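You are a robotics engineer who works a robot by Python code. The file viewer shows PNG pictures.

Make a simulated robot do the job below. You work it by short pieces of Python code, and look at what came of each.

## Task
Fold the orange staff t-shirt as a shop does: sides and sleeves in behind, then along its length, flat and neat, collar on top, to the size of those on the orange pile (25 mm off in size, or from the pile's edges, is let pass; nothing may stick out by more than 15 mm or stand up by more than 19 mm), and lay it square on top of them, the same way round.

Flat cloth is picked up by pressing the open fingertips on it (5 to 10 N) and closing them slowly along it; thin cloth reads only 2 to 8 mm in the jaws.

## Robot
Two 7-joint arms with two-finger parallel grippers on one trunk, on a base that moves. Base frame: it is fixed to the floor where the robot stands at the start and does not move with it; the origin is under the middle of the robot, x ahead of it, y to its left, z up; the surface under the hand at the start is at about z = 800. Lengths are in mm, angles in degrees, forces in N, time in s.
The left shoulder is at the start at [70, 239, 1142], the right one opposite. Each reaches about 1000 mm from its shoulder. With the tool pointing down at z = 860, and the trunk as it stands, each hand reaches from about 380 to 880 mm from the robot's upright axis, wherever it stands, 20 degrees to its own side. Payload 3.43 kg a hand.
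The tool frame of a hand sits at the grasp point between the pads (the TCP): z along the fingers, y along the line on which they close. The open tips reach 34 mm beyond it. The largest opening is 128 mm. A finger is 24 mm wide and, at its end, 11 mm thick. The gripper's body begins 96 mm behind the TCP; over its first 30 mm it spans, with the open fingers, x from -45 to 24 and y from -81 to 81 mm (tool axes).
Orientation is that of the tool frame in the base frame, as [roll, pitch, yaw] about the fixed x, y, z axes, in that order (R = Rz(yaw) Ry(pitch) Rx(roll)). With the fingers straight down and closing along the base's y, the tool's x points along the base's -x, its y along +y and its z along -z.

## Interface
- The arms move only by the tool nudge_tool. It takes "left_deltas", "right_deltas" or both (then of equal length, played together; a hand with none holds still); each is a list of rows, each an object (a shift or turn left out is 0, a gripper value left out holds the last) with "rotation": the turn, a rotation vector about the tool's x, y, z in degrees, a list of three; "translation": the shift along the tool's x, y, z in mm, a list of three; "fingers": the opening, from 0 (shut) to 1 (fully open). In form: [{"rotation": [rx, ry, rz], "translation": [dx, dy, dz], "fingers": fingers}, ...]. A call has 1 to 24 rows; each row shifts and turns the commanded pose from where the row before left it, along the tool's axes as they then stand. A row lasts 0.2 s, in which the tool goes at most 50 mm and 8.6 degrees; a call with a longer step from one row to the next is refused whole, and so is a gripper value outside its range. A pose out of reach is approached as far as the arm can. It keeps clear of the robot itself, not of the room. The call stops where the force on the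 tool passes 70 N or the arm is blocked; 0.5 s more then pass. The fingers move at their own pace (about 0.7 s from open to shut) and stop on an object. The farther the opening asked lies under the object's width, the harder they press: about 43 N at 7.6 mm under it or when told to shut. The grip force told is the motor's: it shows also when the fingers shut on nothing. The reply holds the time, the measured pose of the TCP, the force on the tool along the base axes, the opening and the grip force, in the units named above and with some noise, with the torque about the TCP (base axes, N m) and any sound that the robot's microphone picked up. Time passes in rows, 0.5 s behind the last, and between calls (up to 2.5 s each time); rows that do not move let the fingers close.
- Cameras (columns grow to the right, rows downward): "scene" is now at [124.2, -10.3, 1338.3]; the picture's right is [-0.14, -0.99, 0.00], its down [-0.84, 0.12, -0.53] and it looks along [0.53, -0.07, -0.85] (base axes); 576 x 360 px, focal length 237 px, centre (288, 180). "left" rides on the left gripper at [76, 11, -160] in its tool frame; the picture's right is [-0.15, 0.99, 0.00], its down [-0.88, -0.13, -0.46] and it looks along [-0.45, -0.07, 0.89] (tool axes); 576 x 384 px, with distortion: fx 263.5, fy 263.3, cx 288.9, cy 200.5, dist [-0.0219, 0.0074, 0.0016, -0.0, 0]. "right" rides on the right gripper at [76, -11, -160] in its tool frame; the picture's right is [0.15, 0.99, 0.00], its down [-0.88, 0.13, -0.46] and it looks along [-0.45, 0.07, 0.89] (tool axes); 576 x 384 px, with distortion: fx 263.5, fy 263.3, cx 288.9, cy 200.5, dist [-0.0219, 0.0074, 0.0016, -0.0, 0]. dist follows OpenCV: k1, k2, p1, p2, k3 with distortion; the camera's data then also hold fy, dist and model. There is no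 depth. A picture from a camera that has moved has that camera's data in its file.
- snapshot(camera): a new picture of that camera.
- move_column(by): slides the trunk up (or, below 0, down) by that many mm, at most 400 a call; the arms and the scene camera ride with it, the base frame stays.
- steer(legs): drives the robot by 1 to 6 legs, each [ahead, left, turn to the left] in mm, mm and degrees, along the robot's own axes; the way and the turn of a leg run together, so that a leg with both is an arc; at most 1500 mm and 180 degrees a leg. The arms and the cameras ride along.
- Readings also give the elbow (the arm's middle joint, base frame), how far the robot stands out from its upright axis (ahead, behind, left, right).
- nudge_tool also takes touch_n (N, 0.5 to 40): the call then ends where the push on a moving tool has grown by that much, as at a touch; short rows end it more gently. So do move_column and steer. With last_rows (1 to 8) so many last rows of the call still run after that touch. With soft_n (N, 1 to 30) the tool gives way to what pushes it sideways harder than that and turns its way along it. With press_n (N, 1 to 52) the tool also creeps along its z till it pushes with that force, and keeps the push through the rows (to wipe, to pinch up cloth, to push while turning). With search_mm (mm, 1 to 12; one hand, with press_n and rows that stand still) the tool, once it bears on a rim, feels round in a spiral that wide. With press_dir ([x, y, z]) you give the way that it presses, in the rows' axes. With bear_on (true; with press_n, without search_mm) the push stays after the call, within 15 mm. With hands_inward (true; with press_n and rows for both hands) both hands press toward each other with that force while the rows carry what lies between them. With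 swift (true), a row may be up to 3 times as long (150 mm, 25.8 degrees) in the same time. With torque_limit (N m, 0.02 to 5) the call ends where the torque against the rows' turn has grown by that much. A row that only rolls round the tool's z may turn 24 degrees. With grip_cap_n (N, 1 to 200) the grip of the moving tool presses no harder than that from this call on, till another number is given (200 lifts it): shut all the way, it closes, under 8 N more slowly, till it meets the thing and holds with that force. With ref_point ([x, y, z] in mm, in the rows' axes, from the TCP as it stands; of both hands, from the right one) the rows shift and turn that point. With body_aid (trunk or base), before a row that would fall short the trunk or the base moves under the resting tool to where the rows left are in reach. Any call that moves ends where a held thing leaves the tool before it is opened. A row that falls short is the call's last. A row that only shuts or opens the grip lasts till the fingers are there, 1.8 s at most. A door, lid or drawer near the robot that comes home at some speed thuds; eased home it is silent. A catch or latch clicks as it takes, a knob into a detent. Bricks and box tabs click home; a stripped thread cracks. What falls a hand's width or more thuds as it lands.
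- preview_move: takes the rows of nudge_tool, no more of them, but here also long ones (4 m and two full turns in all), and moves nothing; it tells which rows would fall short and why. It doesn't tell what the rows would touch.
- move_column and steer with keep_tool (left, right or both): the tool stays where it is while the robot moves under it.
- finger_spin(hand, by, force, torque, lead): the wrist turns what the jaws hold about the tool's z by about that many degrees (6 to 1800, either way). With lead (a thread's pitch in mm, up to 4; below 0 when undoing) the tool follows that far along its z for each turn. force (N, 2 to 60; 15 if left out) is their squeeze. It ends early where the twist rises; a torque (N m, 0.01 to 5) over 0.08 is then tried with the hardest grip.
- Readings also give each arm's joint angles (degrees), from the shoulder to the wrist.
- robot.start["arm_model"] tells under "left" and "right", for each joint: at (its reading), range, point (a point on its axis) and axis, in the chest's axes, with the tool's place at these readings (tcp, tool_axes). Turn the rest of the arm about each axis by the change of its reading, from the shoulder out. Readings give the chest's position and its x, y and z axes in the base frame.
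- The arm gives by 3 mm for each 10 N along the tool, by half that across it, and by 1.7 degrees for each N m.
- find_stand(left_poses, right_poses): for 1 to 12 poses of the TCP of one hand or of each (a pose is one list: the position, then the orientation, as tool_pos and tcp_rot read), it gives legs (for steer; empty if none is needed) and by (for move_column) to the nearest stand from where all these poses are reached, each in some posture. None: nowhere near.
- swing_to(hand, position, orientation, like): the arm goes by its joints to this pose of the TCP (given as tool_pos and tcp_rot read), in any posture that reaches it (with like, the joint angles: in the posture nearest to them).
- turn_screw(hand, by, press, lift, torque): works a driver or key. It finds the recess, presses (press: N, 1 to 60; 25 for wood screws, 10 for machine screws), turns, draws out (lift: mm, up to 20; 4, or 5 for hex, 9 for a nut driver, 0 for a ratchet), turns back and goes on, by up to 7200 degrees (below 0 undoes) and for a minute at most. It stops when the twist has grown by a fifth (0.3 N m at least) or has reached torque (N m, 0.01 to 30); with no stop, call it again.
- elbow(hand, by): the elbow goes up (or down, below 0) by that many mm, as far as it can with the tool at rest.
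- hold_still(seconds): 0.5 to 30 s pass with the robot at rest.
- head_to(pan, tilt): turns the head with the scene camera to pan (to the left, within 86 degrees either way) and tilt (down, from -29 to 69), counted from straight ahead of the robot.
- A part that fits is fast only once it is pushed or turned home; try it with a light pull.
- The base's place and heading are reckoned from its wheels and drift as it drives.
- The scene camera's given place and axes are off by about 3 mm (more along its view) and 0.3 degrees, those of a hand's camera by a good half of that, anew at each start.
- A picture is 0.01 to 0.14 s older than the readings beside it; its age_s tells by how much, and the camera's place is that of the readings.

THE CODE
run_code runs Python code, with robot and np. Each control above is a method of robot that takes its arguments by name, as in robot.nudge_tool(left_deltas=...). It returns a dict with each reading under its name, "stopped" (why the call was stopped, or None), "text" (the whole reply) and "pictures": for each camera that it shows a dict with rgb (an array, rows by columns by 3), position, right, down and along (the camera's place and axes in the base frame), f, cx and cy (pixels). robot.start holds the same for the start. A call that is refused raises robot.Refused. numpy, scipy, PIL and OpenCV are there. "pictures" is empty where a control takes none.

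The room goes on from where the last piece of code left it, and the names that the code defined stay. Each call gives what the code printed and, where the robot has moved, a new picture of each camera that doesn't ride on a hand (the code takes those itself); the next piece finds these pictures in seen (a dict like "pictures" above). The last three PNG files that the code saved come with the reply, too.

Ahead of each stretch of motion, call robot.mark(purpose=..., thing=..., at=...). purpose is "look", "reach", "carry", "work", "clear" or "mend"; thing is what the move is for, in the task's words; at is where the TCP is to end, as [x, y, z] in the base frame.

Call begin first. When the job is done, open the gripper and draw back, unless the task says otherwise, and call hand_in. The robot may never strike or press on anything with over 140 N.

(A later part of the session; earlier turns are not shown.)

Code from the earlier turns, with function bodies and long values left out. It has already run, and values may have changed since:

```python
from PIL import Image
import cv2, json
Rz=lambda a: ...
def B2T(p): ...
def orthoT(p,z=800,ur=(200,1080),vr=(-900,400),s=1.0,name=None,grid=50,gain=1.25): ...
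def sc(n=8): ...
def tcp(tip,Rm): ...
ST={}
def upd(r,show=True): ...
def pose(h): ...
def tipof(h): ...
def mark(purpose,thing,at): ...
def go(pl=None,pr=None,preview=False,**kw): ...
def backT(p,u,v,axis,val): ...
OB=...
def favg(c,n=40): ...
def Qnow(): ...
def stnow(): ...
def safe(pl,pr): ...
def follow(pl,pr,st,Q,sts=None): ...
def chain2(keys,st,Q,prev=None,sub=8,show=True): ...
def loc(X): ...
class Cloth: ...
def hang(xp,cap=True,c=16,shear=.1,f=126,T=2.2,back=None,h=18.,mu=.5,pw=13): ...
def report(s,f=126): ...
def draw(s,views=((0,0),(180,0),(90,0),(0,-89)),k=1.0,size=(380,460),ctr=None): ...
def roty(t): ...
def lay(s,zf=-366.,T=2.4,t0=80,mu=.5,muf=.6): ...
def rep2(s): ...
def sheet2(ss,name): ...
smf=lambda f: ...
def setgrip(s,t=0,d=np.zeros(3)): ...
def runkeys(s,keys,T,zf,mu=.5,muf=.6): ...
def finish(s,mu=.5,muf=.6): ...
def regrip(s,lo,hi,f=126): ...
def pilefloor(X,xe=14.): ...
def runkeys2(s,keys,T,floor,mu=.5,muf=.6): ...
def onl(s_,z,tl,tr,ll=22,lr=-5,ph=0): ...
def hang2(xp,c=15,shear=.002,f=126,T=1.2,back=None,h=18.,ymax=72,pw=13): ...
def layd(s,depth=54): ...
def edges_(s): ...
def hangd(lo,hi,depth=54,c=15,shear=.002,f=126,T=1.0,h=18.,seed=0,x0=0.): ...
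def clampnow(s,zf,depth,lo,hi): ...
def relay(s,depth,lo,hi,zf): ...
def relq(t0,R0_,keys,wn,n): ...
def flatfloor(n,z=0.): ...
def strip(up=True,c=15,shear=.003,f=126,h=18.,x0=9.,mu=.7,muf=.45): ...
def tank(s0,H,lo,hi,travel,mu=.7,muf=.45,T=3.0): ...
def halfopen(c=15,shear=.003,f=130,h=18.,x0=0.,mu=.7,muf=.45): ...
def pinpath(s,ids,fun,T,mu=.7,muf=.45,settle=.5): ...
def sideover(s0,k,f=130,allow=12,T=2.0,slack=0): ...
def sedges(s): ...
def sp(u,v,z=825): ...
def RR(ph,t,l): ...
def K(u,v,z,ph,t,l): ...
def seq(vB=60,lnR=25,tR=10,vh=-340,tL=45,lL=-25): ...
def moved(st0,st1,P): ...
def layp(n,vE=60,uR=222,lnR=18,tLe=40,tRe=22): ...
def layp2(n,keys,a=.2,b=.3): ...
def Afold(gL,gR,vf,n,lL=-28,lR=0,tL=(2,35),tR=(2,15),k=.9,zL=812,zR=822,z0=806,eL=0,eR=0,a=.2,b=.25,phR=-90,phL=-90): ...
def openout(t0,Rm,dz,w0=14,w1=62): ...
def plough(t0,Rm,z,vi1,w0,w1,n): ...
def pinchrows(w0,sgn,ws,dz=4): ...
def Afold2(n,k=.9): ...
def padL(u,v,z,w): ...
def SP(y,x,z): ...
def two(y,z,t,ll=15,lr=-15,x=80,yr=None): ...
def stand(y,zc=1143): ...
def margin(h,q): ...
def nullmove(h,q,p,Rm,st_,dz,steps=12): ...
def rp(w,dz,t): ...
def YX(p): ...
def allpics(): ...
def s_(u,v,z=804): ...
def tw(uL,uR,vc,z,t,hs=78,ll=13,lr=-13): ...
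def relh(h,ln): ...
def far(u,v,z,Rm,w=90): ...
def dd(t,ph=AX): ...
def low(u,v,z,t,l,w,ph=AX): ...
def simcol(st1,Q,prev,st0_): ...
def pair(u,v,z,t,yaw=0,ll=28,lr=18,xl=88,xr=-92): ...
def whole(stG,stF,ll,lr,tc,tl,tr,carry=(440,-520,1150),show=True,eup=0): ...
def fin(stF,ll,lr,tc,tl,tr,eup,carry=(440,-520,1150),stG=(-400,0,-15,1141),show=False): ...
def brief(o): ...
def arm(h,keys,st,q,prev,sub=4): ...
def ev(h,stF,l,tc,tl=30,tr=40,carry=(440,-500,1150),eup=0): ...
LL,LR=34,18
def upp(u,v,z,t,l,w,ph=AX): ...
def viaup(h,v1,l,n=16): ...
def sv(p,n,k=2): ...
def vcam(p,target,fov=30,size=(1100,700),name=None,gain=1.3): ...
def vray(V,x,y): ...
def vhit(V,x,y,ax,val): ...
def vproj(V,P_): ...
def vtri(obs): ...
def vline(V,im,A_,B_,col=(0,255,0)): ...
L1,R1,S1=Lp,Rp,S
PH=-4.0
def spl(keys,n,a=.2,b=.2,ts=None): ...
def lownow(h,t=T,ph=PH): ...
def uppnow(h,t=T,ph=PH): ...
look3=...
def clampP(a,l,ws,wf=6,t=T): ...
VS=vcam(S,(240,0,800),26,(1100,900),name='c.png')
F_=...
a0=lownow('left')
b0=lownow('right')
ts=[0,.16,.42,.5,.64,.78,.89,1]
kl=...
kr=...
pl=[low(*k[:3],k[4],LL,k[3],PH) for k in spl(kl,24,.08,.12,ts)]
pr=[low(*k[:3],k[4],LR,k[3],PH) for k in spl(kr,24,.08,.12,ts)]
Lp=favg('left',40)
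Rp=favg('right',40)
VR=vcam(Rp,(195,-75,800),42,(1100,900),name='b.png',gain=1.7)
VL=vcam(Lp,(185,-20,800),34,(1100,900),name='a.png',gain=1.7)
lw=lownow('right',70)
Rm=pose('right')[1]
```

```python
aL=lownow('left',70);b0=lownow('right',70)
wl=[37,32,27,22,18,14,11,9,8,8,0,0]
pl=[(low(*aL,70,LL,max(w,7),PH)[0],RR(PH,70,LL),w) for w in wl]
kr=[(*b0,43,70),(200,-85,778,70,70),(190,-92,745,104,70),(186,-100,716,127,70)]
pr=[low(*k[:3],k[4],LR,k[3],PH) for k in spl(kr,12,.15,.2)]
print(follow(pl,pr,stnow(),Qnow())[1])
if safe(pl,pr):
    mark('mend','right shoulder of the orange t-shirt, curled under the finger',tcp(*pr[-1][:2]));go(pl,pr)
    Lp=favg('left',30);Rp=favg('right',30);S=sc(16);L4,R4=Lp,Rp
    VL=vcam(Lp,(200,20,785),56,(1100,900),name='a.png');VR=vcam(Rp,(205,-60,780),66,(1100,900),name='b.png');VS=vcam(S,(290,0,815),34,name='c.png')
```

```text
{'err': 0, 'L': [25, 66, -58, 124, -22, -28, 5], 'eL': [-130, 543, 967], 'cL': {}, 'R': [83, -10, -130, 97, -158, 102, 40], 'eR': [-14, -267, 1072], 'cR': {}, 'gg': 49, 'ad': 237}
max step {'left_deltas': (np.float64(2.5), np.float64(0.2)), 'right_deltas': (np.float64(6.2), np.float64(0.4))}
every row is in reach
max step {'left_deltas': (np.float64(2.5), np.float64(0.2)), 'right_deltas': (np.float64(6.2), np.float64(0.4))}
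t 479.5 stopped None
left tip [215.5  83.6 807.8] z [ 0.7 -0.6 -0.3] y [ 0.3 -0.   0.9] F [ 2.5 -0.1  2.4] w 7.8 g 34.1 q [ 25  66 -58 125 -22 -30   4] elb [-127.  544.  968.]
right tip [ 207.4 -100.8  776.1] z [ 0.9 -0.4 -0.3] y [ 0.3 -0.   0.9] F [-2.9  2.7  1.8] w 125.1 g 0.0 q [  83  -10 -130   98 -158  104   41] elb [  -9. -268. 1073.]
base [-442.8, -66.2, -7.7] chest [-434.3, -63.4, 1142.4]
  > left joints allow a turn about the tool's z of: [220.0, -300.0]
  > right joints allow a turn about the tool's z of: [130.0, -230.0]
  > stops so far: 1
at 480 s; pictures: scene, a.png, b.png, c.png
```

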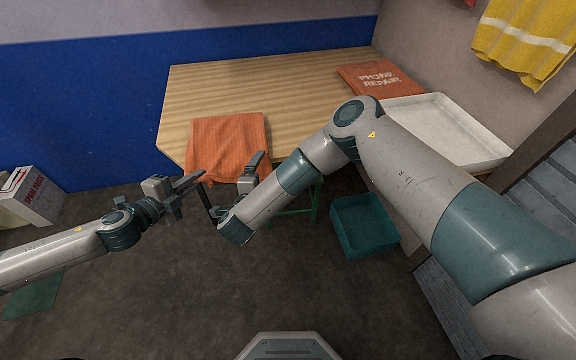

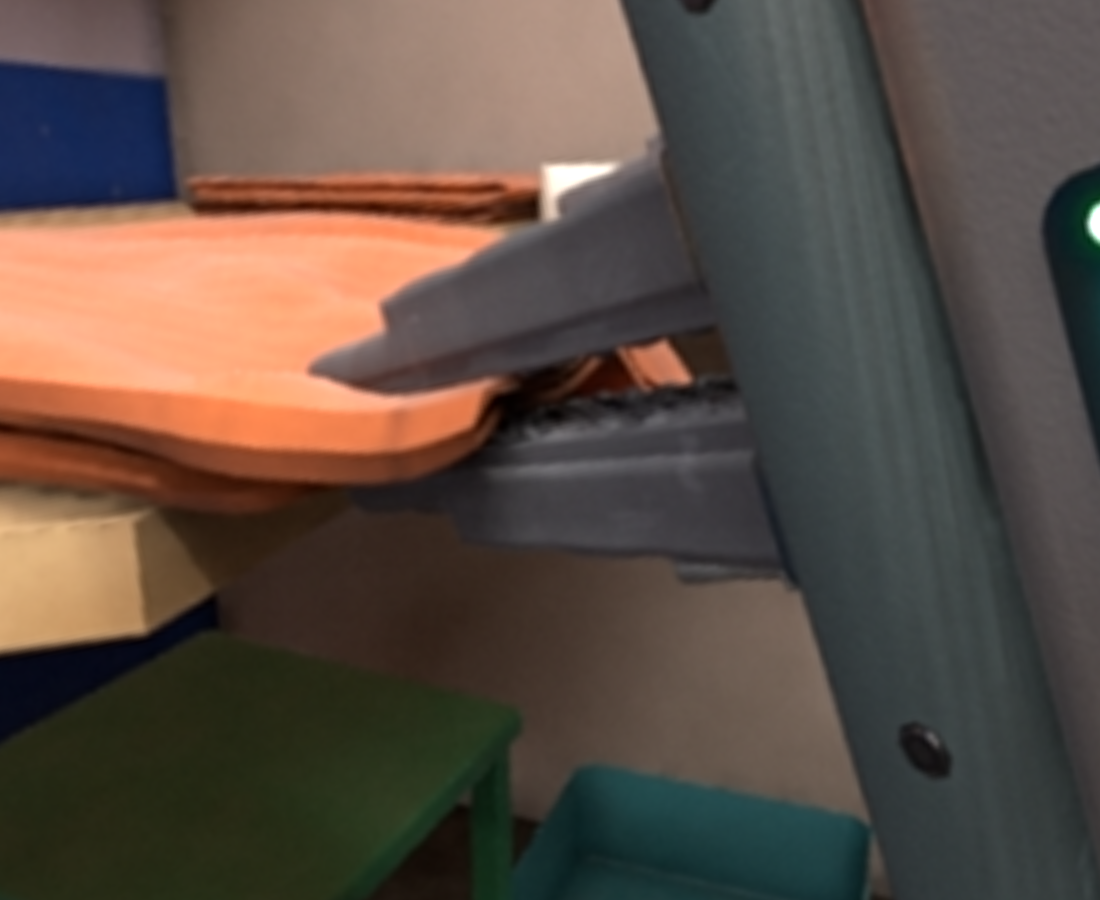

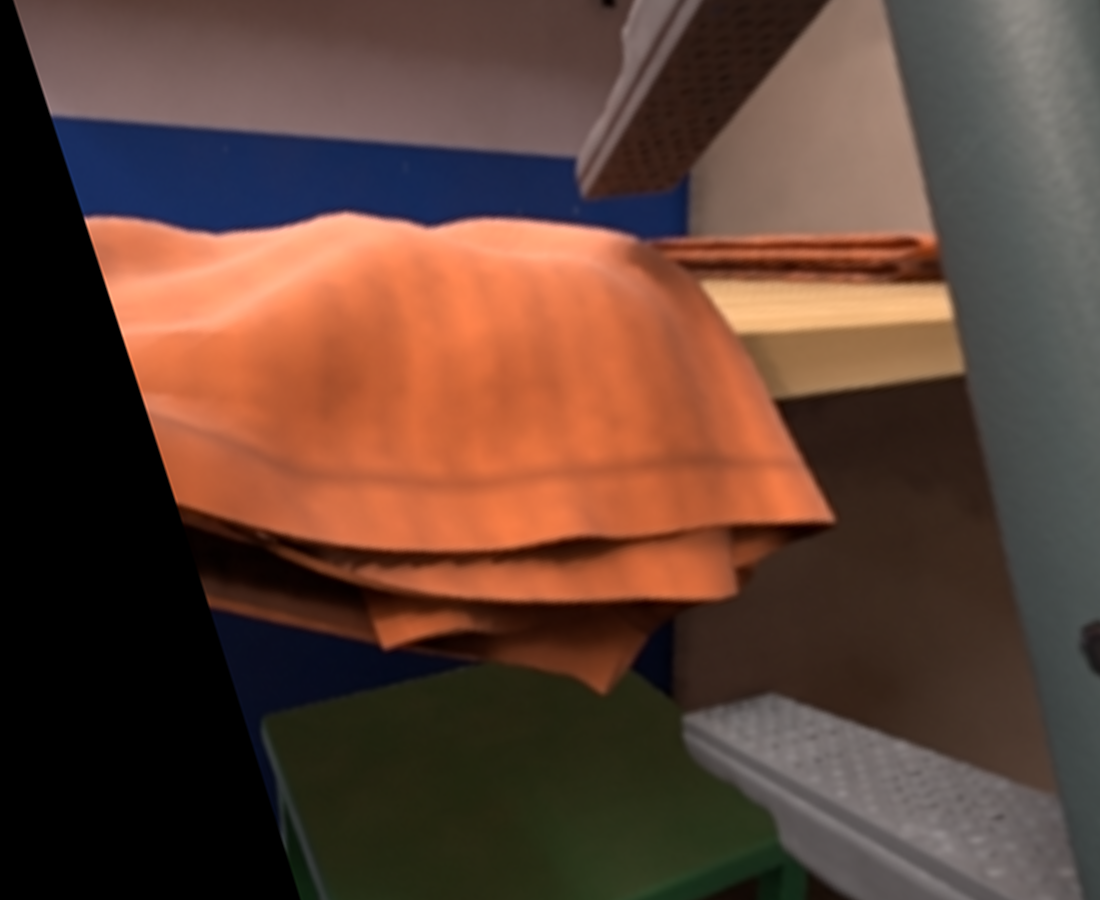

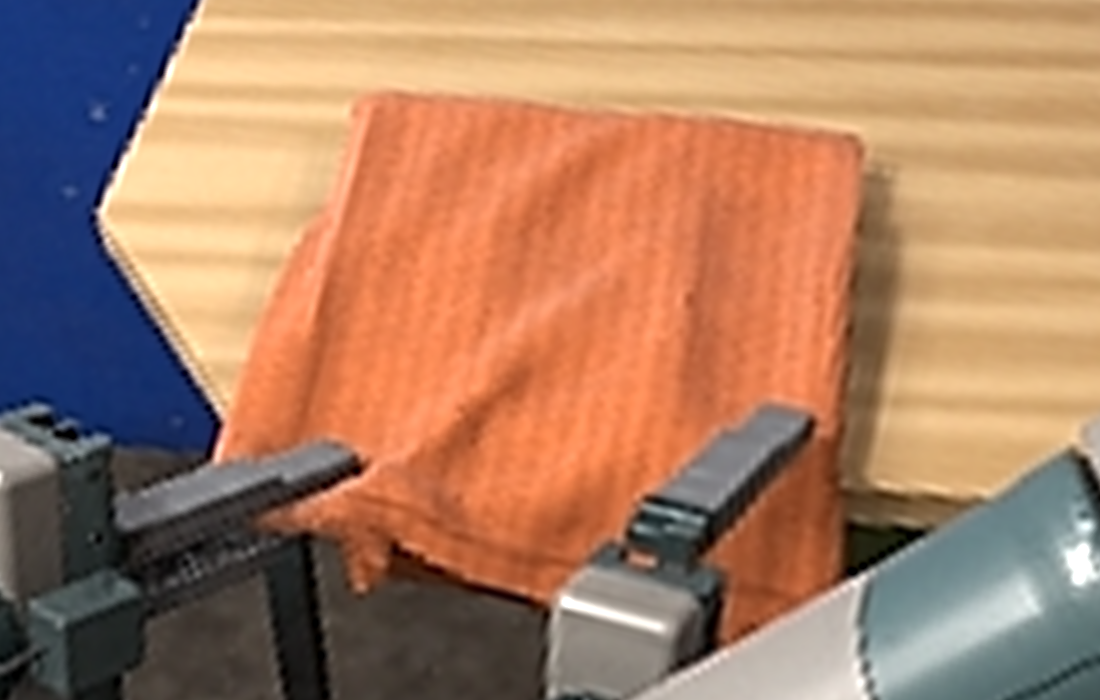

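```python
print(VR['C'])
for nm,x,y,vs in(('collar tip',605,693,(-55,-65,-75,-85)),('shoulder mid',680,605,(-85,-95,-105)),('hem corner',835,520,(-105,-115,-125)),('ply2',735,597,(-70,-80,-90,-100)),('flap',385,650,(-10,-20,-30)),('hem mid',520,550,(-30,-40,-50))):
    print(nm,[np.round(vhit(VR,x,y,1,v)).tolist() for v in vs])
print('VS edge',vhit(VS,845,490,2,800),[np.round(vhit(VS,838,560,2,z)) for z in(790,775,760)])
print('table',vhit(VR,740,335,2,800),vhit(VR,780,400,2,780),vhit(VR,960,375,2,780))
print(lownow('right',70))
```

```text
[ 62.3  42.3 820.2]
collar tip [[179.0, -55.0, 736.0], [191.0, -65.0, 728.0], [204.0, -75.0, 719.0], [216.0, -85.0, 710.0]]
shoulder mid [[190.0, -85.0, 744.0], [200.0, -95.0, 738.0], [210.0, -105.0, 732.0]]
hem corner [[165.0, -105.0, 766.0], [172.0, -115.0, 763.0], [179.0, -125.0, 759.0]]
ply2 [[161.0, -70.0, 759.0], [169.0, -80.0, 754.0], [178.0, -90.0, 748.0], [187.0, -100.0, 743.0]]
flap [[181.0, -10.0, 758.0], [204.0, -20.0, 746.0], [227.0, -30.0, 734.0]]
hem mid [[172.0, -30.0, 774.0], [187.0, -40.0, 767.0], [202.0, -50.0, 761.0]]
VS edge [ 227.2 -130.7  800. ] [array([ 196., -128.,  790.]), array([ 210., -130.,  775.]), array([ 224., -132.,  760.])]
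table [ 214.9 -128.5  800. ] [ 218.8 -151.   780. ] [ 216.9 -243.5  780. ]
[186.  -99.3 717.3]
at 480 s; pictures: none, as the robot has not moved
```

```python
b0=lownow('right',70)
for t in(74,77,80):
    kr=[(*b0,127,70),(200,-108,716,128,(70+t)/2),(228,-116,712,128,t),(256,-120,708,128,t),(256,-97,706,128,t)]
    pr=[low(*k[:3],k[4],LR,k[3],PH) for k in spl(kr,12,.15,.2)]
    pl=[(tipof('left'),pose('left')[1],0)]*12
    print(t,follow(pl,pr,stnow(),Qnow())[1]);safe(None,pr)
```

```text
74 {'err': 0, 'L': [25, 66, -58, 124, -22, -28, 4], 'eL': [-129, 542, 968], 'cL': {}, 'R': [81, -13, -132, 82, -161, 94, 39], 'eR': [-17, -250, 1059], 'cR': {}, 'gg': 42, 'ad': 251}
max step {'right_deltas': (np.float64(12.0), np.float64(1.1))}
every row is in reach
77 {'err': 0, 'L': [25, 66, -58, 124, -22, -28, 4], 'eL': [-129, 542, 968], 'cL': {}, 'R': [80, -13, -133, 82, -163, 96, 41], 'eR': [-19, -245, 1053], 'cR': {}, 'gg': 43, 'ad': 253}
max step {'right_deltas': (np.float64(12.1), np.float64(1.9))}
every row is in reach
80 {'err': 0, 'L': [25, 66, -58, 124, -22, -28, 4], 'eL': [-129, 542, 968], 'cL': {}, 'R': [80, -15, -137, 82, -163, 97, 45], 'eR': [-19, -233, 1053], 'cR': {}, 'gg': 46, 'ad': 255}
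max step {'right_deltas': (np.float64(12.1), np.float64(2.7))}
every row is in reach
at 480 s; pictures: scene
```

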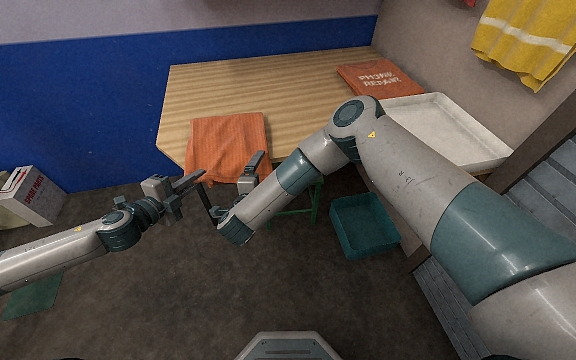

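```python
kr=[(*b0,127,70),(200,-105,714,128,76),(226,-110,709,128,80),(254,-112,706,128,80)]
pr=[low(*k[:3],k[4],LR,k[3],PH) for k in spl(kr,9,.15,.25)]
print([np.round(y[0]+63*y[1][:,1]).tolist() for y in pr])
VR4=VR
if safe(None,pr):
    mark('mend','right shoulder of the orange t-shirt',tcp(*pr[-1][:2]));go(None,pr)
    Rp=favg('right',30);R5=Rp
    VR=vcam(Rp,(200,-75,765),76,(1100,900),name='b.png');print(VR['C'],lownow('right',80))
```

```text
[[229.0, -104.0, 837.0], [230.0, -107.0, 837.0], [234.0, -109.0, 837.0], [239.0, -110.0, 836.0], [247.0, -111.0, 834.0], [256.0, -112.0, 833.0], [265.0, -113.0, 832.0], [272.0, -113.0, 831.0], [276.0, -114.0, 831.0]]
max step {'right_deltas': (np.float64(9.3), np.float64(3.3))}
every row is in reach
max step {'right_deltas': (np.float64(9.3), np.float64(3.3))}
t 482.0 stopped None
left tip [215.1  84.  807.8] z [ 0.7 -0.6 -0.3] y [ 0.3 -0.   0.9] F [ 2.1 -0.2  1.8] w 7.8 g 33.6 q [ 24  66 -58 125 -22 -29   4] elb [-128.  544.  969.]
right tip [ 265.4 -112.8  769. ] z [ 0.9 -0.4 -0.2] y [ 0.2 -0.   1. ] F [-3.3  3.   1.6] w 128.0 g 0.0 q [  81  -13 -137   85 -164   99   46] elb [ -13. -248. 1056.]
base [-442.8, -66.2, -7.7] chest [-434.2, -63.3, 1142.8]
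  > right joints allow a turn about the tool's z of: [120.0, -220.0]
  > stops so far: 1
[114.7  30.4 785.6] [ 254.3 -112.1  706. ]
at 482 s; pictures: scene, b.png
```

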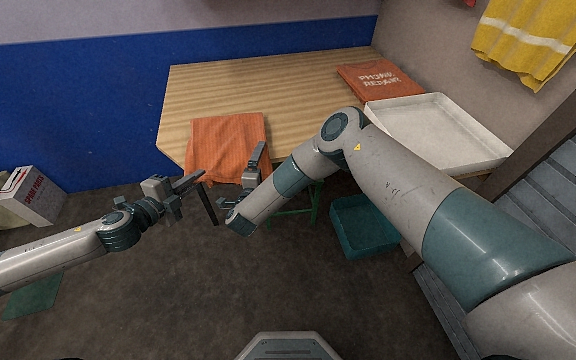

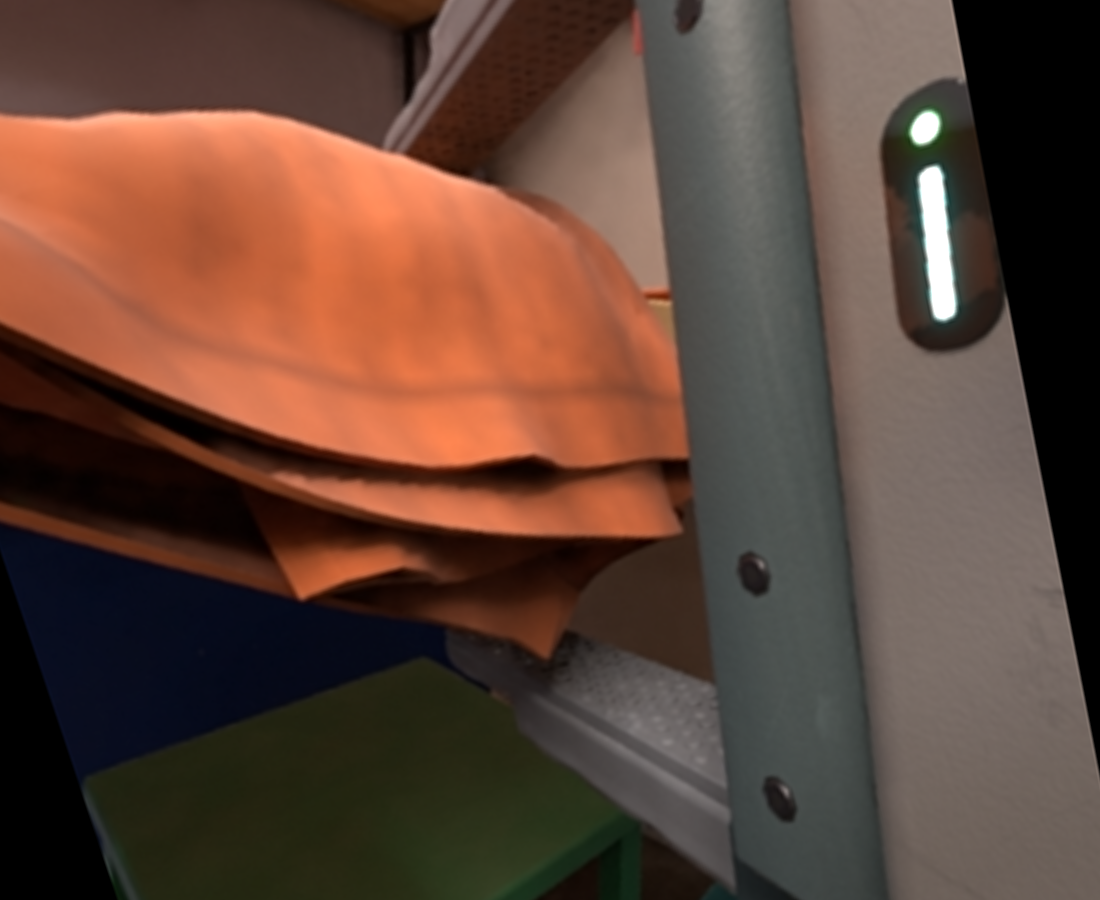

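```python
for k,o in {'collar tip':[(VR4,605,693),(VR,547,660)],'sh kink':[(VR4,648,635),(VR,580,592)],'ply2':[(VR4,735,597),(VR,682,534)],'flap':[(VR4,385,650),(VR,302,600)],'hem bump':[(VR4,582,537),(VR,536,457)],'ply2 top':[(VR4,730,528),(VR,660,463)]}.items(): print(k,*vtri(o))
```

```text
collar tip [194.5 -67.4 725.8] [0.2, 0.2]
sh kink [198.8 -83.8 733.6] [0.3, 0.3]
ply2 [179.2 -90.9 748.1] [0.3, 0.3]
flap [182.3 -10.2 757.4] [0.3, 0.3]
hem bump [184.6 -52.8 767.8] [0.2, 0.2]
ply2 top [188.8 -98.7 760. ] [0.5, 0.5]
at 482 s; pictures: none, as the robot has not moved
```

```python
b0=lownow('right',80)
kr=[(*b0,128,80),(256,-100,706,128,80),(255,-90,708,128,80),(250,-90,713,127,80),(234,-90,720,121,80),(217,-90,735,107,80),(205,-90,753,90,79),(199,-90,774,70,76),(198,-90,789,56,73),(200,-90,803,42,70)]
Kk=np.array(kr);d=np.linalg.norm(np.diff(Kk[:,:3],axis=0),axis=1);ts=np.r_[0,np.cumsum(d)]/d.sum()
pr=[low(*k[:3],k[4],LR,k[3],PH) for k in spl(kr,22,.1,.12,ts)]
print([np.round(y[0]+y[2]/2*y[1][:,1]).tolist() for y in pr[::2]])
pl=[(tipof('left'),pose('left')[1],0)]*22
print(follow(pl,pr,stnow(),Qnow())[1])
if safe(None,pr):
    mark('mend','right shoulder of the orange t-shirt',tcp(*pr[-1][:2]));go(None,pr)
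    Rp=favg('right',30);R6=Rp;S=sc(12)
    VR=vcam(Rp,(190,-65,810),56,(1100,800),name='b.png',gain=1.5);VS=vcam(S,(290,0,815),34,name='c.png')
```

```text
[[277.0, -111.0, 832.0], [278.0, -98.0, 832.0], [272.0, -92.0, 838.0], [258.0, -91.0, 839.0], [245.0, -91.0, 840.0], [234.0, -91.0, 840.0], [225.0, -91.0, 841.0], [219.0, -91.0, 842.0], [216.0, -91.0, 842.0], [214.0, -91.0, 843.0], [214.0, -91.0, 843.0]]
{'err': 0, 'L': [25, 66, -58, 124, -22, -28, 4], 'eL': [-130, 543, 968], 'cL': {}, 'R': [88, -11, -127, 100, -153, 103, 40], 'eR': [-10, -260, 1114], 'cR': {}, 'gg': 40, 'ad': 244}
max step {'right_deltas': (np.float64(7.6), np.float64(1.5))}
every row is in reach
max step {'right_deltas': (np.float64(7.6), np.float64(1.5))}
t 487.2 stopped None
left tip [215.2  84.  807.9] z [ 0.7 -0.6 -0.3] y [ 0.3 -0.   0.9] F [ 2.5 -1.1  2.4] w 7.8 g 33.7 q [ 24  66 -58 125 -22 -29   4] elb [-128.  544.  969.]
right tip [207.  -90.8 822.2] z [ 0.9 -0.4 -0.3] y [ 0.3 -0.   0.9] F [-2.9  2.   0.7] w 41.1 g 0.2 q [  89  -11 -127  102 -153  105   40] elb [  -5. -262. 1114.]
base [-442.8, -66.2, -7.7] chest [-434.3, -63.3, 1142.8]
  > right joints allow a turn about the tool's z of: [140.0, -230.0]
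  > stops so far: 1
at 487 s; pictures: scene, b.png, c.png
```

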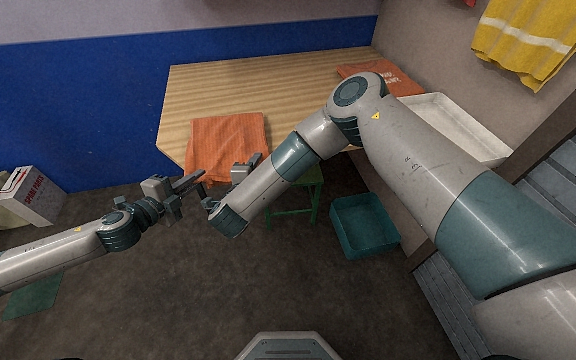

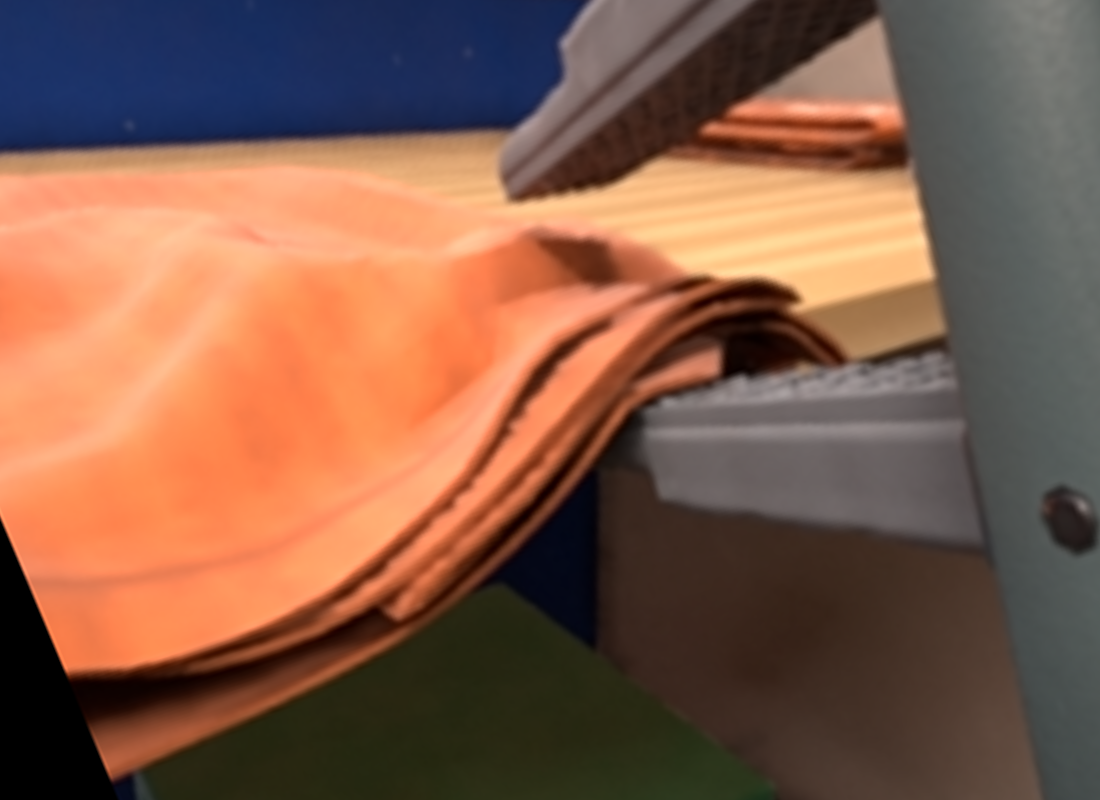

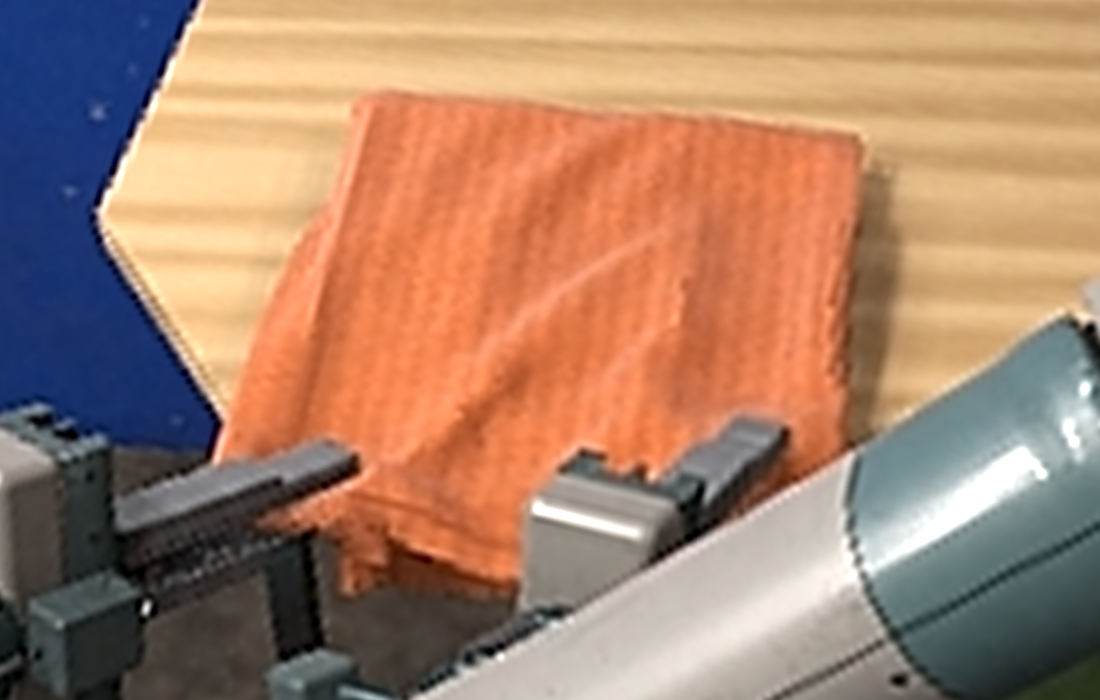

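```python
def padmarks(V,h,t,name,off=0):
    lw=lownow(h,t)+off*dd(t,PH);Rm=pose(h)[1];im=V['im'].copy()
    for a in range(0,90,10):
        pts=[tuple(np.round(vproj(V,lw-a*Rm[:,2]+s*12*Rm[:,0])).astype(int).tolist()) for s in(-1,1)]
        cv2.line(im,pts[0],pts[1],(0,255,255),1);cv2.putText(im,str(a),pts[1],0,.45,(0,255,0),1)
    Image.fromarray(im).save(name)
VR=vcam(Rp,(180,-80,812),36,(1100,700),gain=1.5);padmarks(VR,'right',70,'b.png',3)
Lp=favg('left',30);VL=vcam(Lp,(190,90,812),50,(1100,700),gain=1.5);padmarks(VL,'left',70,'a.png',3)
orthoT(sc(20),818,(120,560),(-220,220),2.2,'c.png')
```

```text
at 487 s; pictures: b.png, a.png, c.png
```

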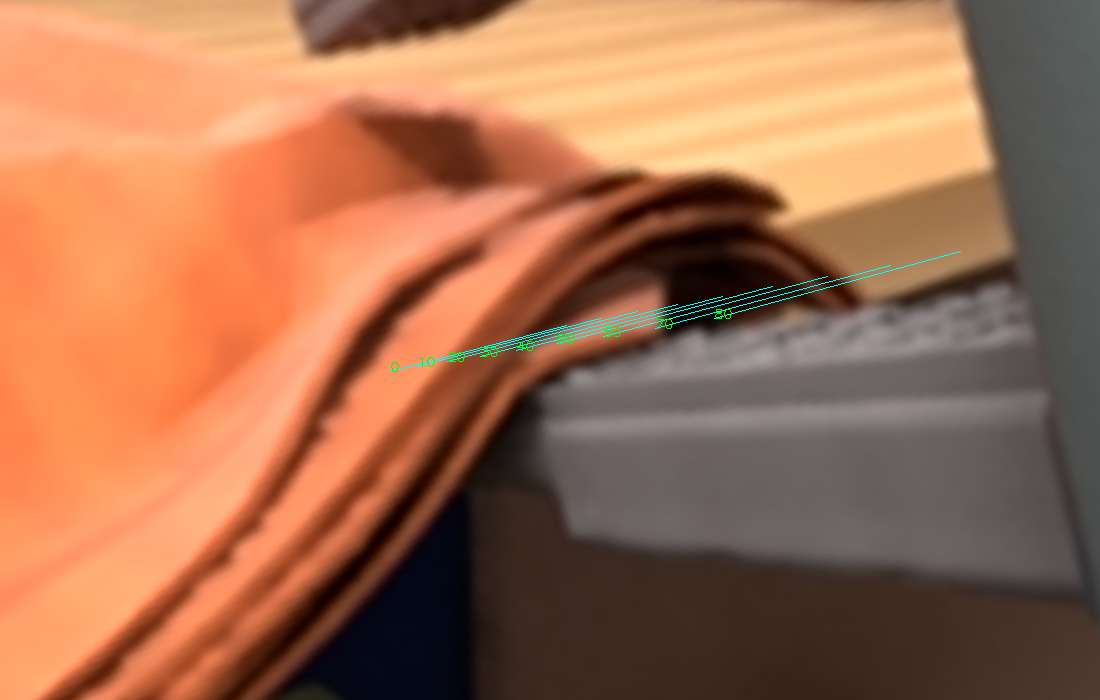

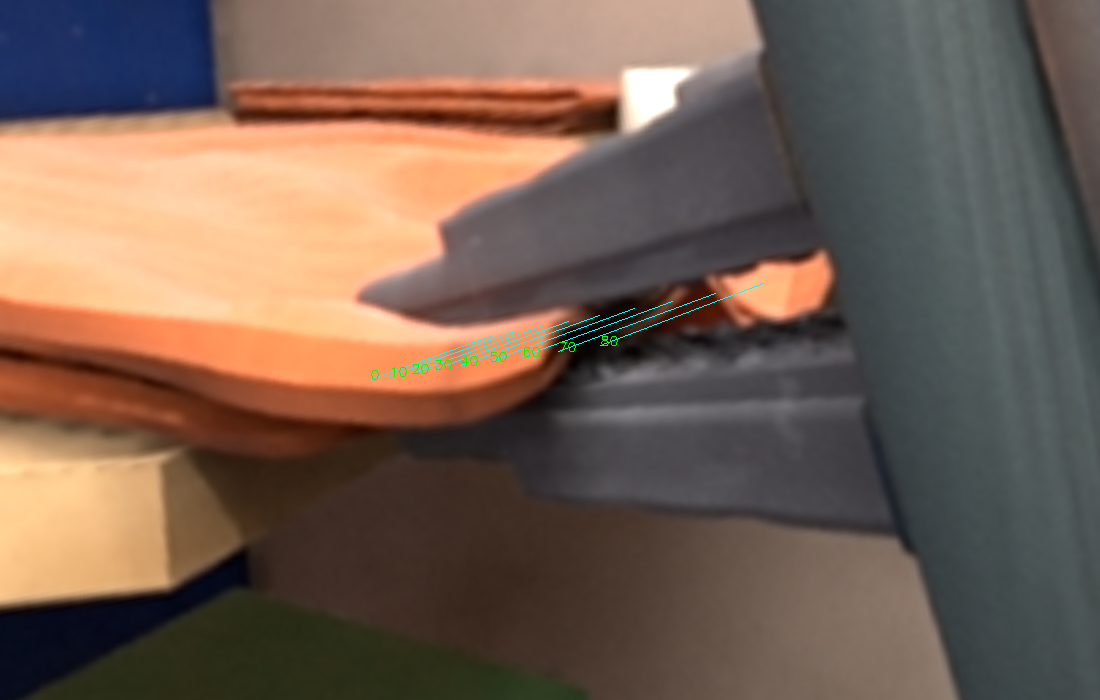

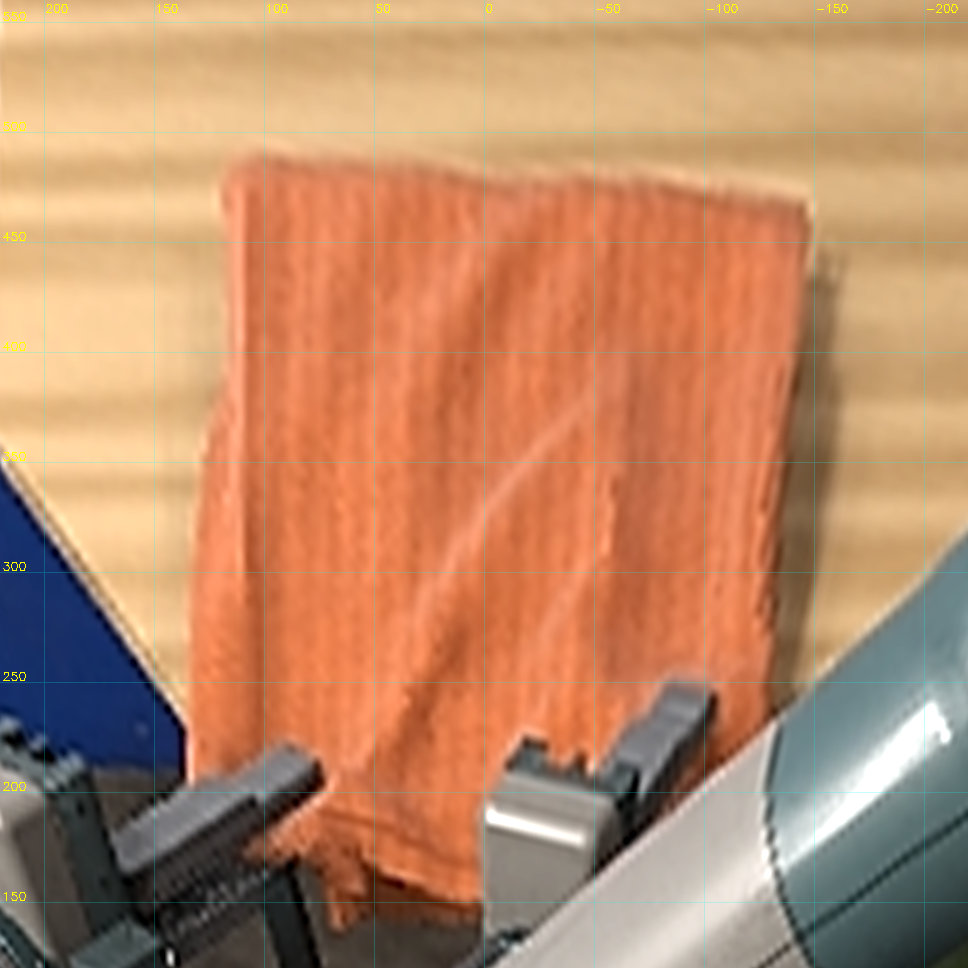

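```python
aR=lownow('right',70)+[0,0,1]
wr=[35,29,24,19,15,12,9,8,8,0,0]
pr=[(low(*aR,70,LR,max(w,7),PH)[0],RR(PH,70,LR),w) for w in wr]
if safe(None,pr):
    mark('reach','right shoulder of the folded orange t-shirt',tcp(*pr[-1][:2]));go(None,pr)
    Rp=favg('right',20);S=sc(20)
    VR=vcam(Rp,(190,-55,810),66,(1100,700),name='b.png',gain=1.5)
    orthoT(S,837,(300,900),(-950,-400),1.8,'a.png')
```

```text
max step {'right_deltas': (np.float64(3.0), np.float64(0.4))}
every row is in reach
max step {'right_deltas': (np.float64(3.0), np.float64(0.4))}
t 494.3 stopped None
left tip [215.1  84.  807.9] z [ 0.7 -0.6 -0.3] y [ 0.3 -0.   0.9] F [ 2.4 -1.6  3.3] w 7.8 g 34.2 q [ 24  66 -58 125 -22 -29   4] elb [-128.  544.  969.]
right tip [200.8 -90.2 807.5] z [ 0.9 -0.4 -0.3] y [ 0.3 -0.   0.9] F [-2.9  2.1  2. ] w 8.9 g 7.1 q [  87  -12 -128  101 -154  106   42] elb [  -6. -258. 1101.]
base [-442.8, -66.2, -7.7] chest [-434.3, -63.3, 1142.8]
  > right joints allow a turn about the tool's z of: [140.0, -230.0]
  > stops so far: 1
at 494 s; pictures: scene, b.png, a.png
```

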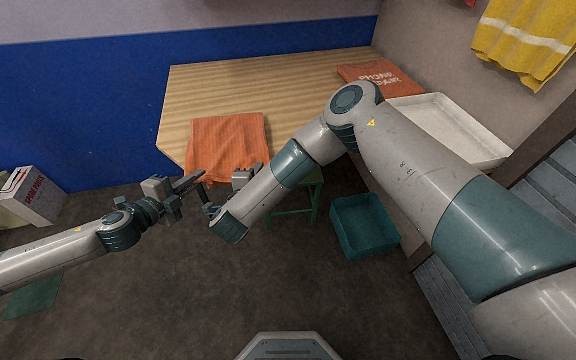

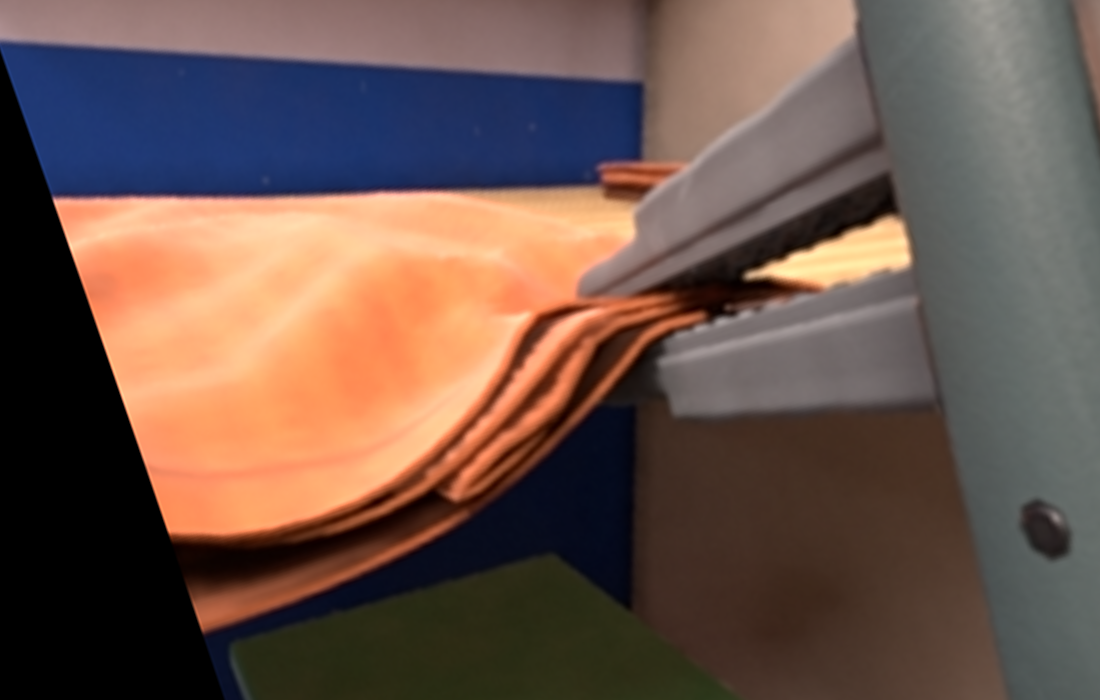

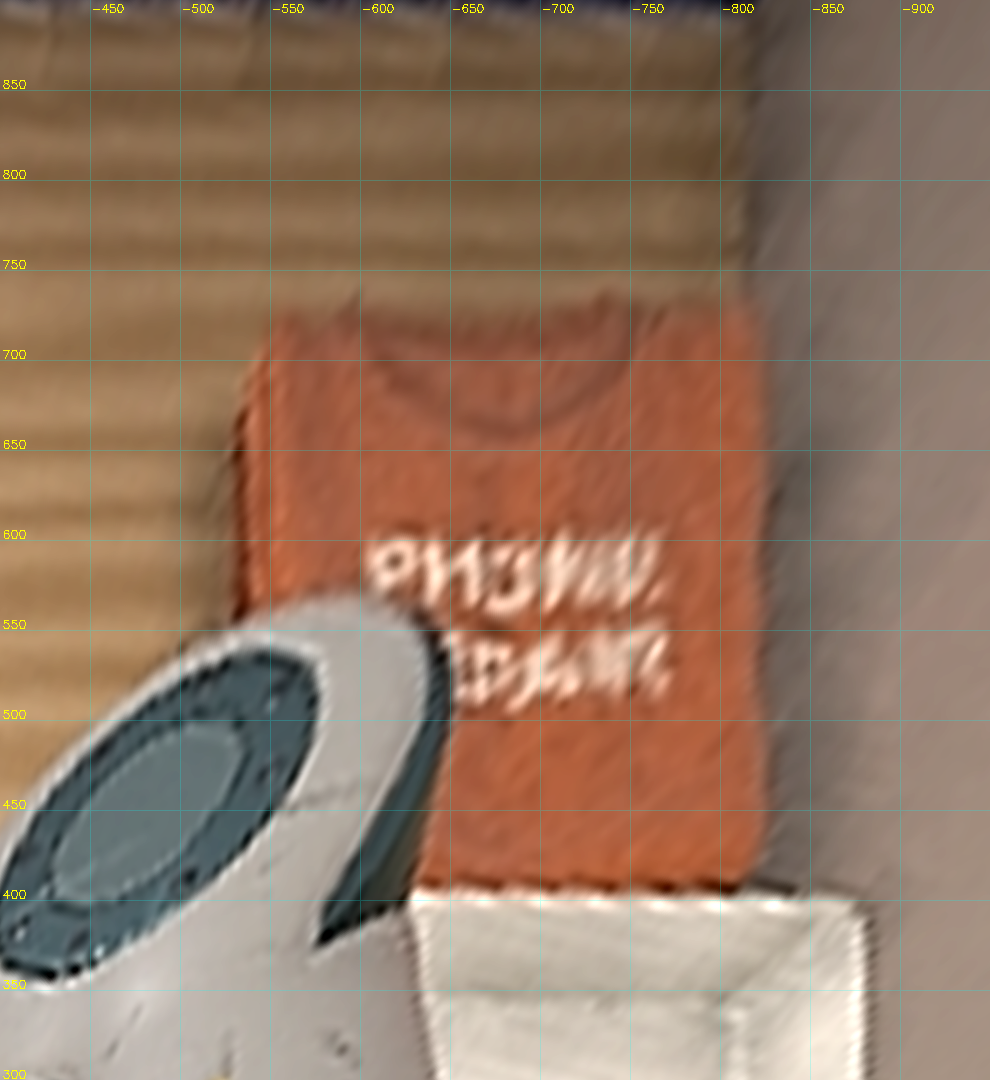

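```python
mark('reach','right shoulder of the folded orange t-shirt',pose('right')[0])
upd(robot.nudge_tool(right_deltas=[{'fingers':12/128},{'fingers':0.0},{'fingers':0.0}]))
print(ST['right_width'],ST['right_gripper_force'],ST['left_width'],ST['left_gripper_force'])
```

```text
t 495.4 stopped None
left tip [215.1  84.  807.9] z [ 0.7 -0.6 -0.3] y [ 0.3 -0.   0.9] F [ 2.9 -1.5  3.1] w 7.8 g 33.6 q [ 24  66 -58 125 -22 -29   4] elb [-128.  544.  969.]
right tip [201.2 -90.4 807.6] z [ 0.9 -0.4 -0.3] y [ 0.3 -0.   0.9] F [-3.8  2.3  2.1] w 7.0 g 30.0 q [  87  -12 -128  101 -154  105   41] elb [  -6. -258. 1101.]
base [-442.8, -66.2, -7.7] chest [-434.4, -63.3, 1142.8]
  > right joints allow a turn about the tool's z of: [140.0, -230.0]
  > stops so far: 1
7.0 30.0 7.8 33.6
at 496 s; pictures: scene
```

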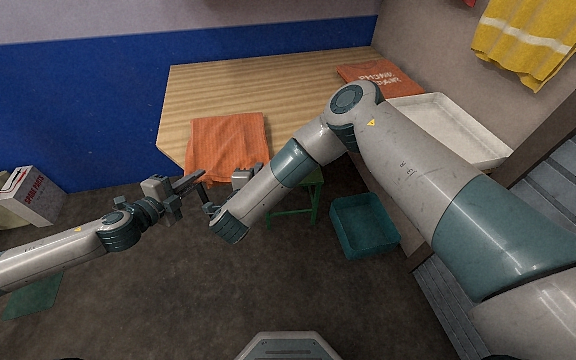

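```python
S=sc(20)
V0=vcam(S,(400,-150,100),70,(1100,800),name='a.png',gain=1.8)
print(ST['stands out'])
tl_,tr_=tipof('left'),tipof('right');C0=(tl_+tr_)/2;offL=Rz(-PH)@(tl_-C0);offR=Rz(-PH)@(tr_-C0);print(C0,offL,offR)
```

```text
[650.0, 300.0, 700.0, 310.0]
[208.1  -3.2 807.7] [ 0.9 87.5  0.1] [ -0.9 -87.5  -0.1]
at 496 s; pictures: a.png
```

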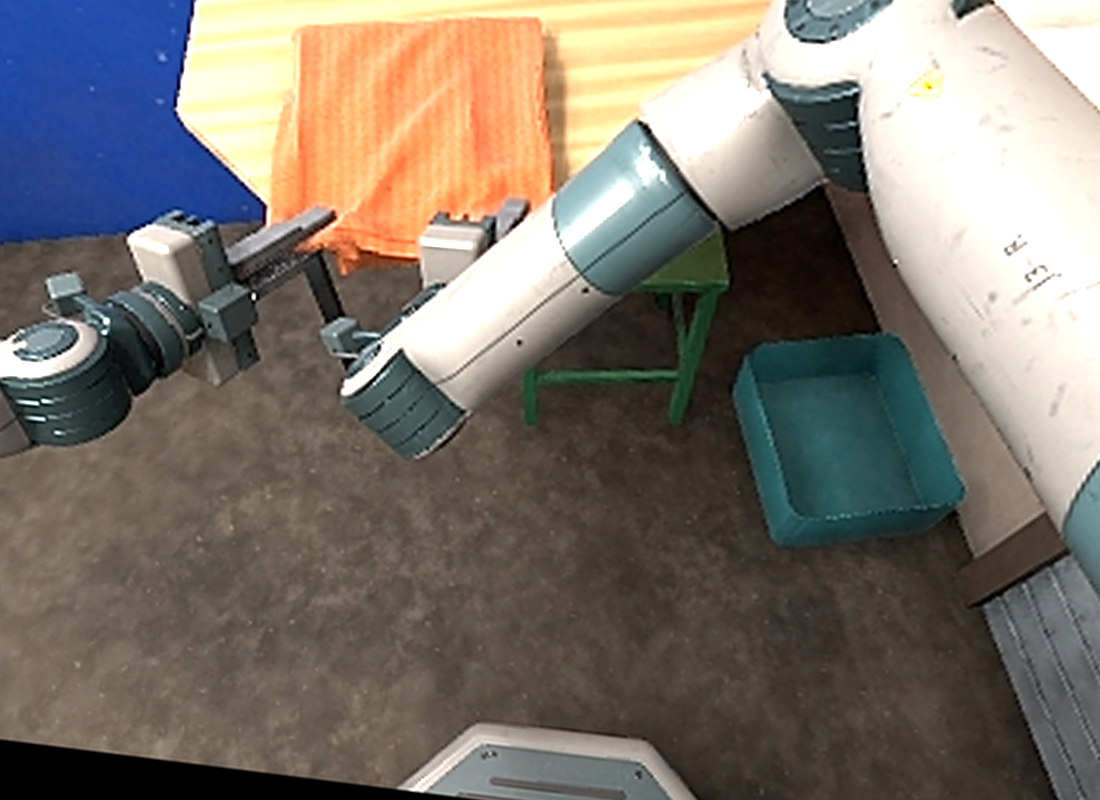

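```python
print('stool',vhit(V0,531,426,2,0),vhit(V0,677,424,2,0),'bin',vhit(V0,782,545,2,0),vhit(V0,735,395,2,150),'leg',backT(S1,214,224,0) if False else '')
def bk(p,x,y,z):
    D=B2T(p['along'])+(x-p['cx'])/p['f']*B2T(p['right'])+(y-p['cy'])/p['f']*B2T(p['down']);C=B2T(p['position']);return C+D*(z-C[2])/D[2]
print('leg',bk(S,215,225,0))
OB_old={k:(list(a),list(b)) for k,(a,b) in OB.items()}
def shiftOB(sh):
    for k,(a,b) in OB_old.items():
        s=np.array(sh(k));OB[k]=((np.array(a)+s).tolist(),(np.array(b)+s).tolist())
shiftOB(lambda k:{'shelf':(-14,-12,0),'bin':(-18,-15,0),'red':(-24,-7,0),'yellow':(-24,-1,0),'rail':(-24,-3,0),'wall':(0,-2,0),'tray':(-20,-3,0)}[k])
def PP(u,v,z,t,yaw,sp=0,dz=0,tr=None):
    c=np.array([u,v,z],float);R_=Rz(yaw)
    return (c+R_@(offL+[0,sp/2,dz/2]),RR(yaw,t,LL)),(c+R_@(offR-[0,sp/2,dz/2]),RR(yaw,t if tr is None else tr,LR))
stG=stnow();QG=Qnow();PG=PP(*C0,70,PH)
def trial(stF,tc,carry,to=30,tl=32,tr=45,eup=0,show=False):
    cL,cR=PP(*carry,tc,-1);c0=(moved(stF,stG,cL),moved(stF,stG,cR))
    Q,pv,o1=chain2([('l1',*PP(222,-4,920,45,PH)),('lift',*PP(275,-8,1110,tc,PH)),('carry',*c0)],stG,QG,PG,sub=5,show=show)
    if eup: Q=(Q[0],nullmove('right',Q[1],tcp(*cR),cR[1],stF,eup))
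    Q,pv,o2=chain2([('over',*PP(420,-682,1115,to,-1)),('mid',*PP(560,-684,1000,(to+tl)/2,-1)),('down',*PP(682,-686,858,tl,-1)),('out',*PP(770,-687,875,tr,-1))],stF,Q,(cL,cR),sub=5,show=show)
    m=lambda o,h,k:min(int(margin(h,np.array(x[k])).min()) for x in o)
    print(stF,tc,carry,'|',[x['err'] for x in o1],m(o1[1:],'left','L'),m(o1[1:],'right','R'),'ad',min(x['ad'] for x in o1+o2),np.round((c0[0][0]+c0[1][0])/2),'|',*brief(o2))
for stF in[(34,-14,-30,1143),(20,-30,-30,1143),(20,-10,-30,1143),(0,-20,-28,1143)]:
    for tc,carry in((20,(430,-480,1130)),(20,(480,-400,1130))): trial(stF,tc,carry)
```

```text
stool [ 404.6 -113.3    0. ] [ 368.9 -395.8    0. ] bin [ 101.2 -527.8    0. ] [ 335.3 -471.7  150. ] leg 
leg [523.1 213.6   0. ]
(34, -14, -30, 1143) 20 (430, -480, 1130) | [0, 0, 0] 28 13 ad 236 [  60. -356. 1130.] | err [0, 0, 0, 0] eR [[-28, -678, 1224], [91, -667, 1189]] [278, -556, 1093] min [('elbow-yellow', 30), ('upper-yellow', 33)] mR 29 mL 9
(34, -14, -30, 1143) 20 (480, -400, 1130) | [0, 0, 0] 20 13 ad 236 [  87. -266. 1130.] | err [0, 0, 0, 0] eR [[-28, -678, 1223], [91, -667, 1188]] [278, -556, 1092] min [('elbow-yellow', 29), ('upper-yellow', 32)] mR 29 mL 9
(20, -30, -30, 1143) 20 (430, -480, 1130) | [0, 0, 0] 26 13 ad 237 [  70. -337. 1130.] | err [0, 0, 0, 0] eR [[-29, -693, 1228], [90, -679, 1191]] [277, -558, 1093] min [('elbow-yellow', 16), ('upper-yellow', 19)] mR 27 mL 12
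(20, -30, -30, 1143) 20 (480, -400, 1130) | [0, 0, 0] 19 13 ad 237 [  96. -246. 1130.] | err [0, 0, 0, 0] eR [[-29, -693, 1227], [90, -679, 1190]] [277, -558, 1092] min [('elbow-yellow', 16), ('upper-yellow', 19)] mR 27 mL 12
(20, -10, -30, 1143) 20 (430, -480, 1130) | [0, 0, 0] 30 13 ad 219 [  75. -356. 1130.] | err [0, 0, 0, 0] eR [[-29, -673, 1227], [91, -659, 1190]] [312, -496, 1095] min [('elbow-yellow', 36), ('upper-yellow', 39)] mR 8 mL 10
(20, -10, -30, 1143) 20 (480, -400, 1130) | [0, 0, 0] 21 13 ad 219 [ 101. -266. 1130.] | err [0, 0, 0, 0] eR [[-28, -673, 1226], [91, -659, 1189]] [312, -496, 1095] min [('elbow-yellow', 35), ('upper-yellow', 38)] mR 8 mL 10
(0, -20, -28, 1143) 20 (430, -480, 1130) | [0, 0, 0] 31 13 ad 212 [  80. -360. 1130.] | err [0, 0, 0, 7] eR [[-29, -685, 1228], [90, -667, 1191]] [318, -479, 1096] min [('elbow-yellow', 26), ('upper-yellow', 29)] mR 0 mL 10
(0, -20, -28, 1143) 20 (480, -400, 1130) | [0, 0, 0] 23 13 ad 212 [ 109. -270. 1130.] | err [0, 0, 0, 7] eR [[-29, -685, 1227], [91, -667, 1190]] [318, -479, 1096] min [('elbow-yellow', 26), ('upper-yellow', 29)] mR 0 mL 10
at 496 s; pictures: none, as the robot has not moved
```

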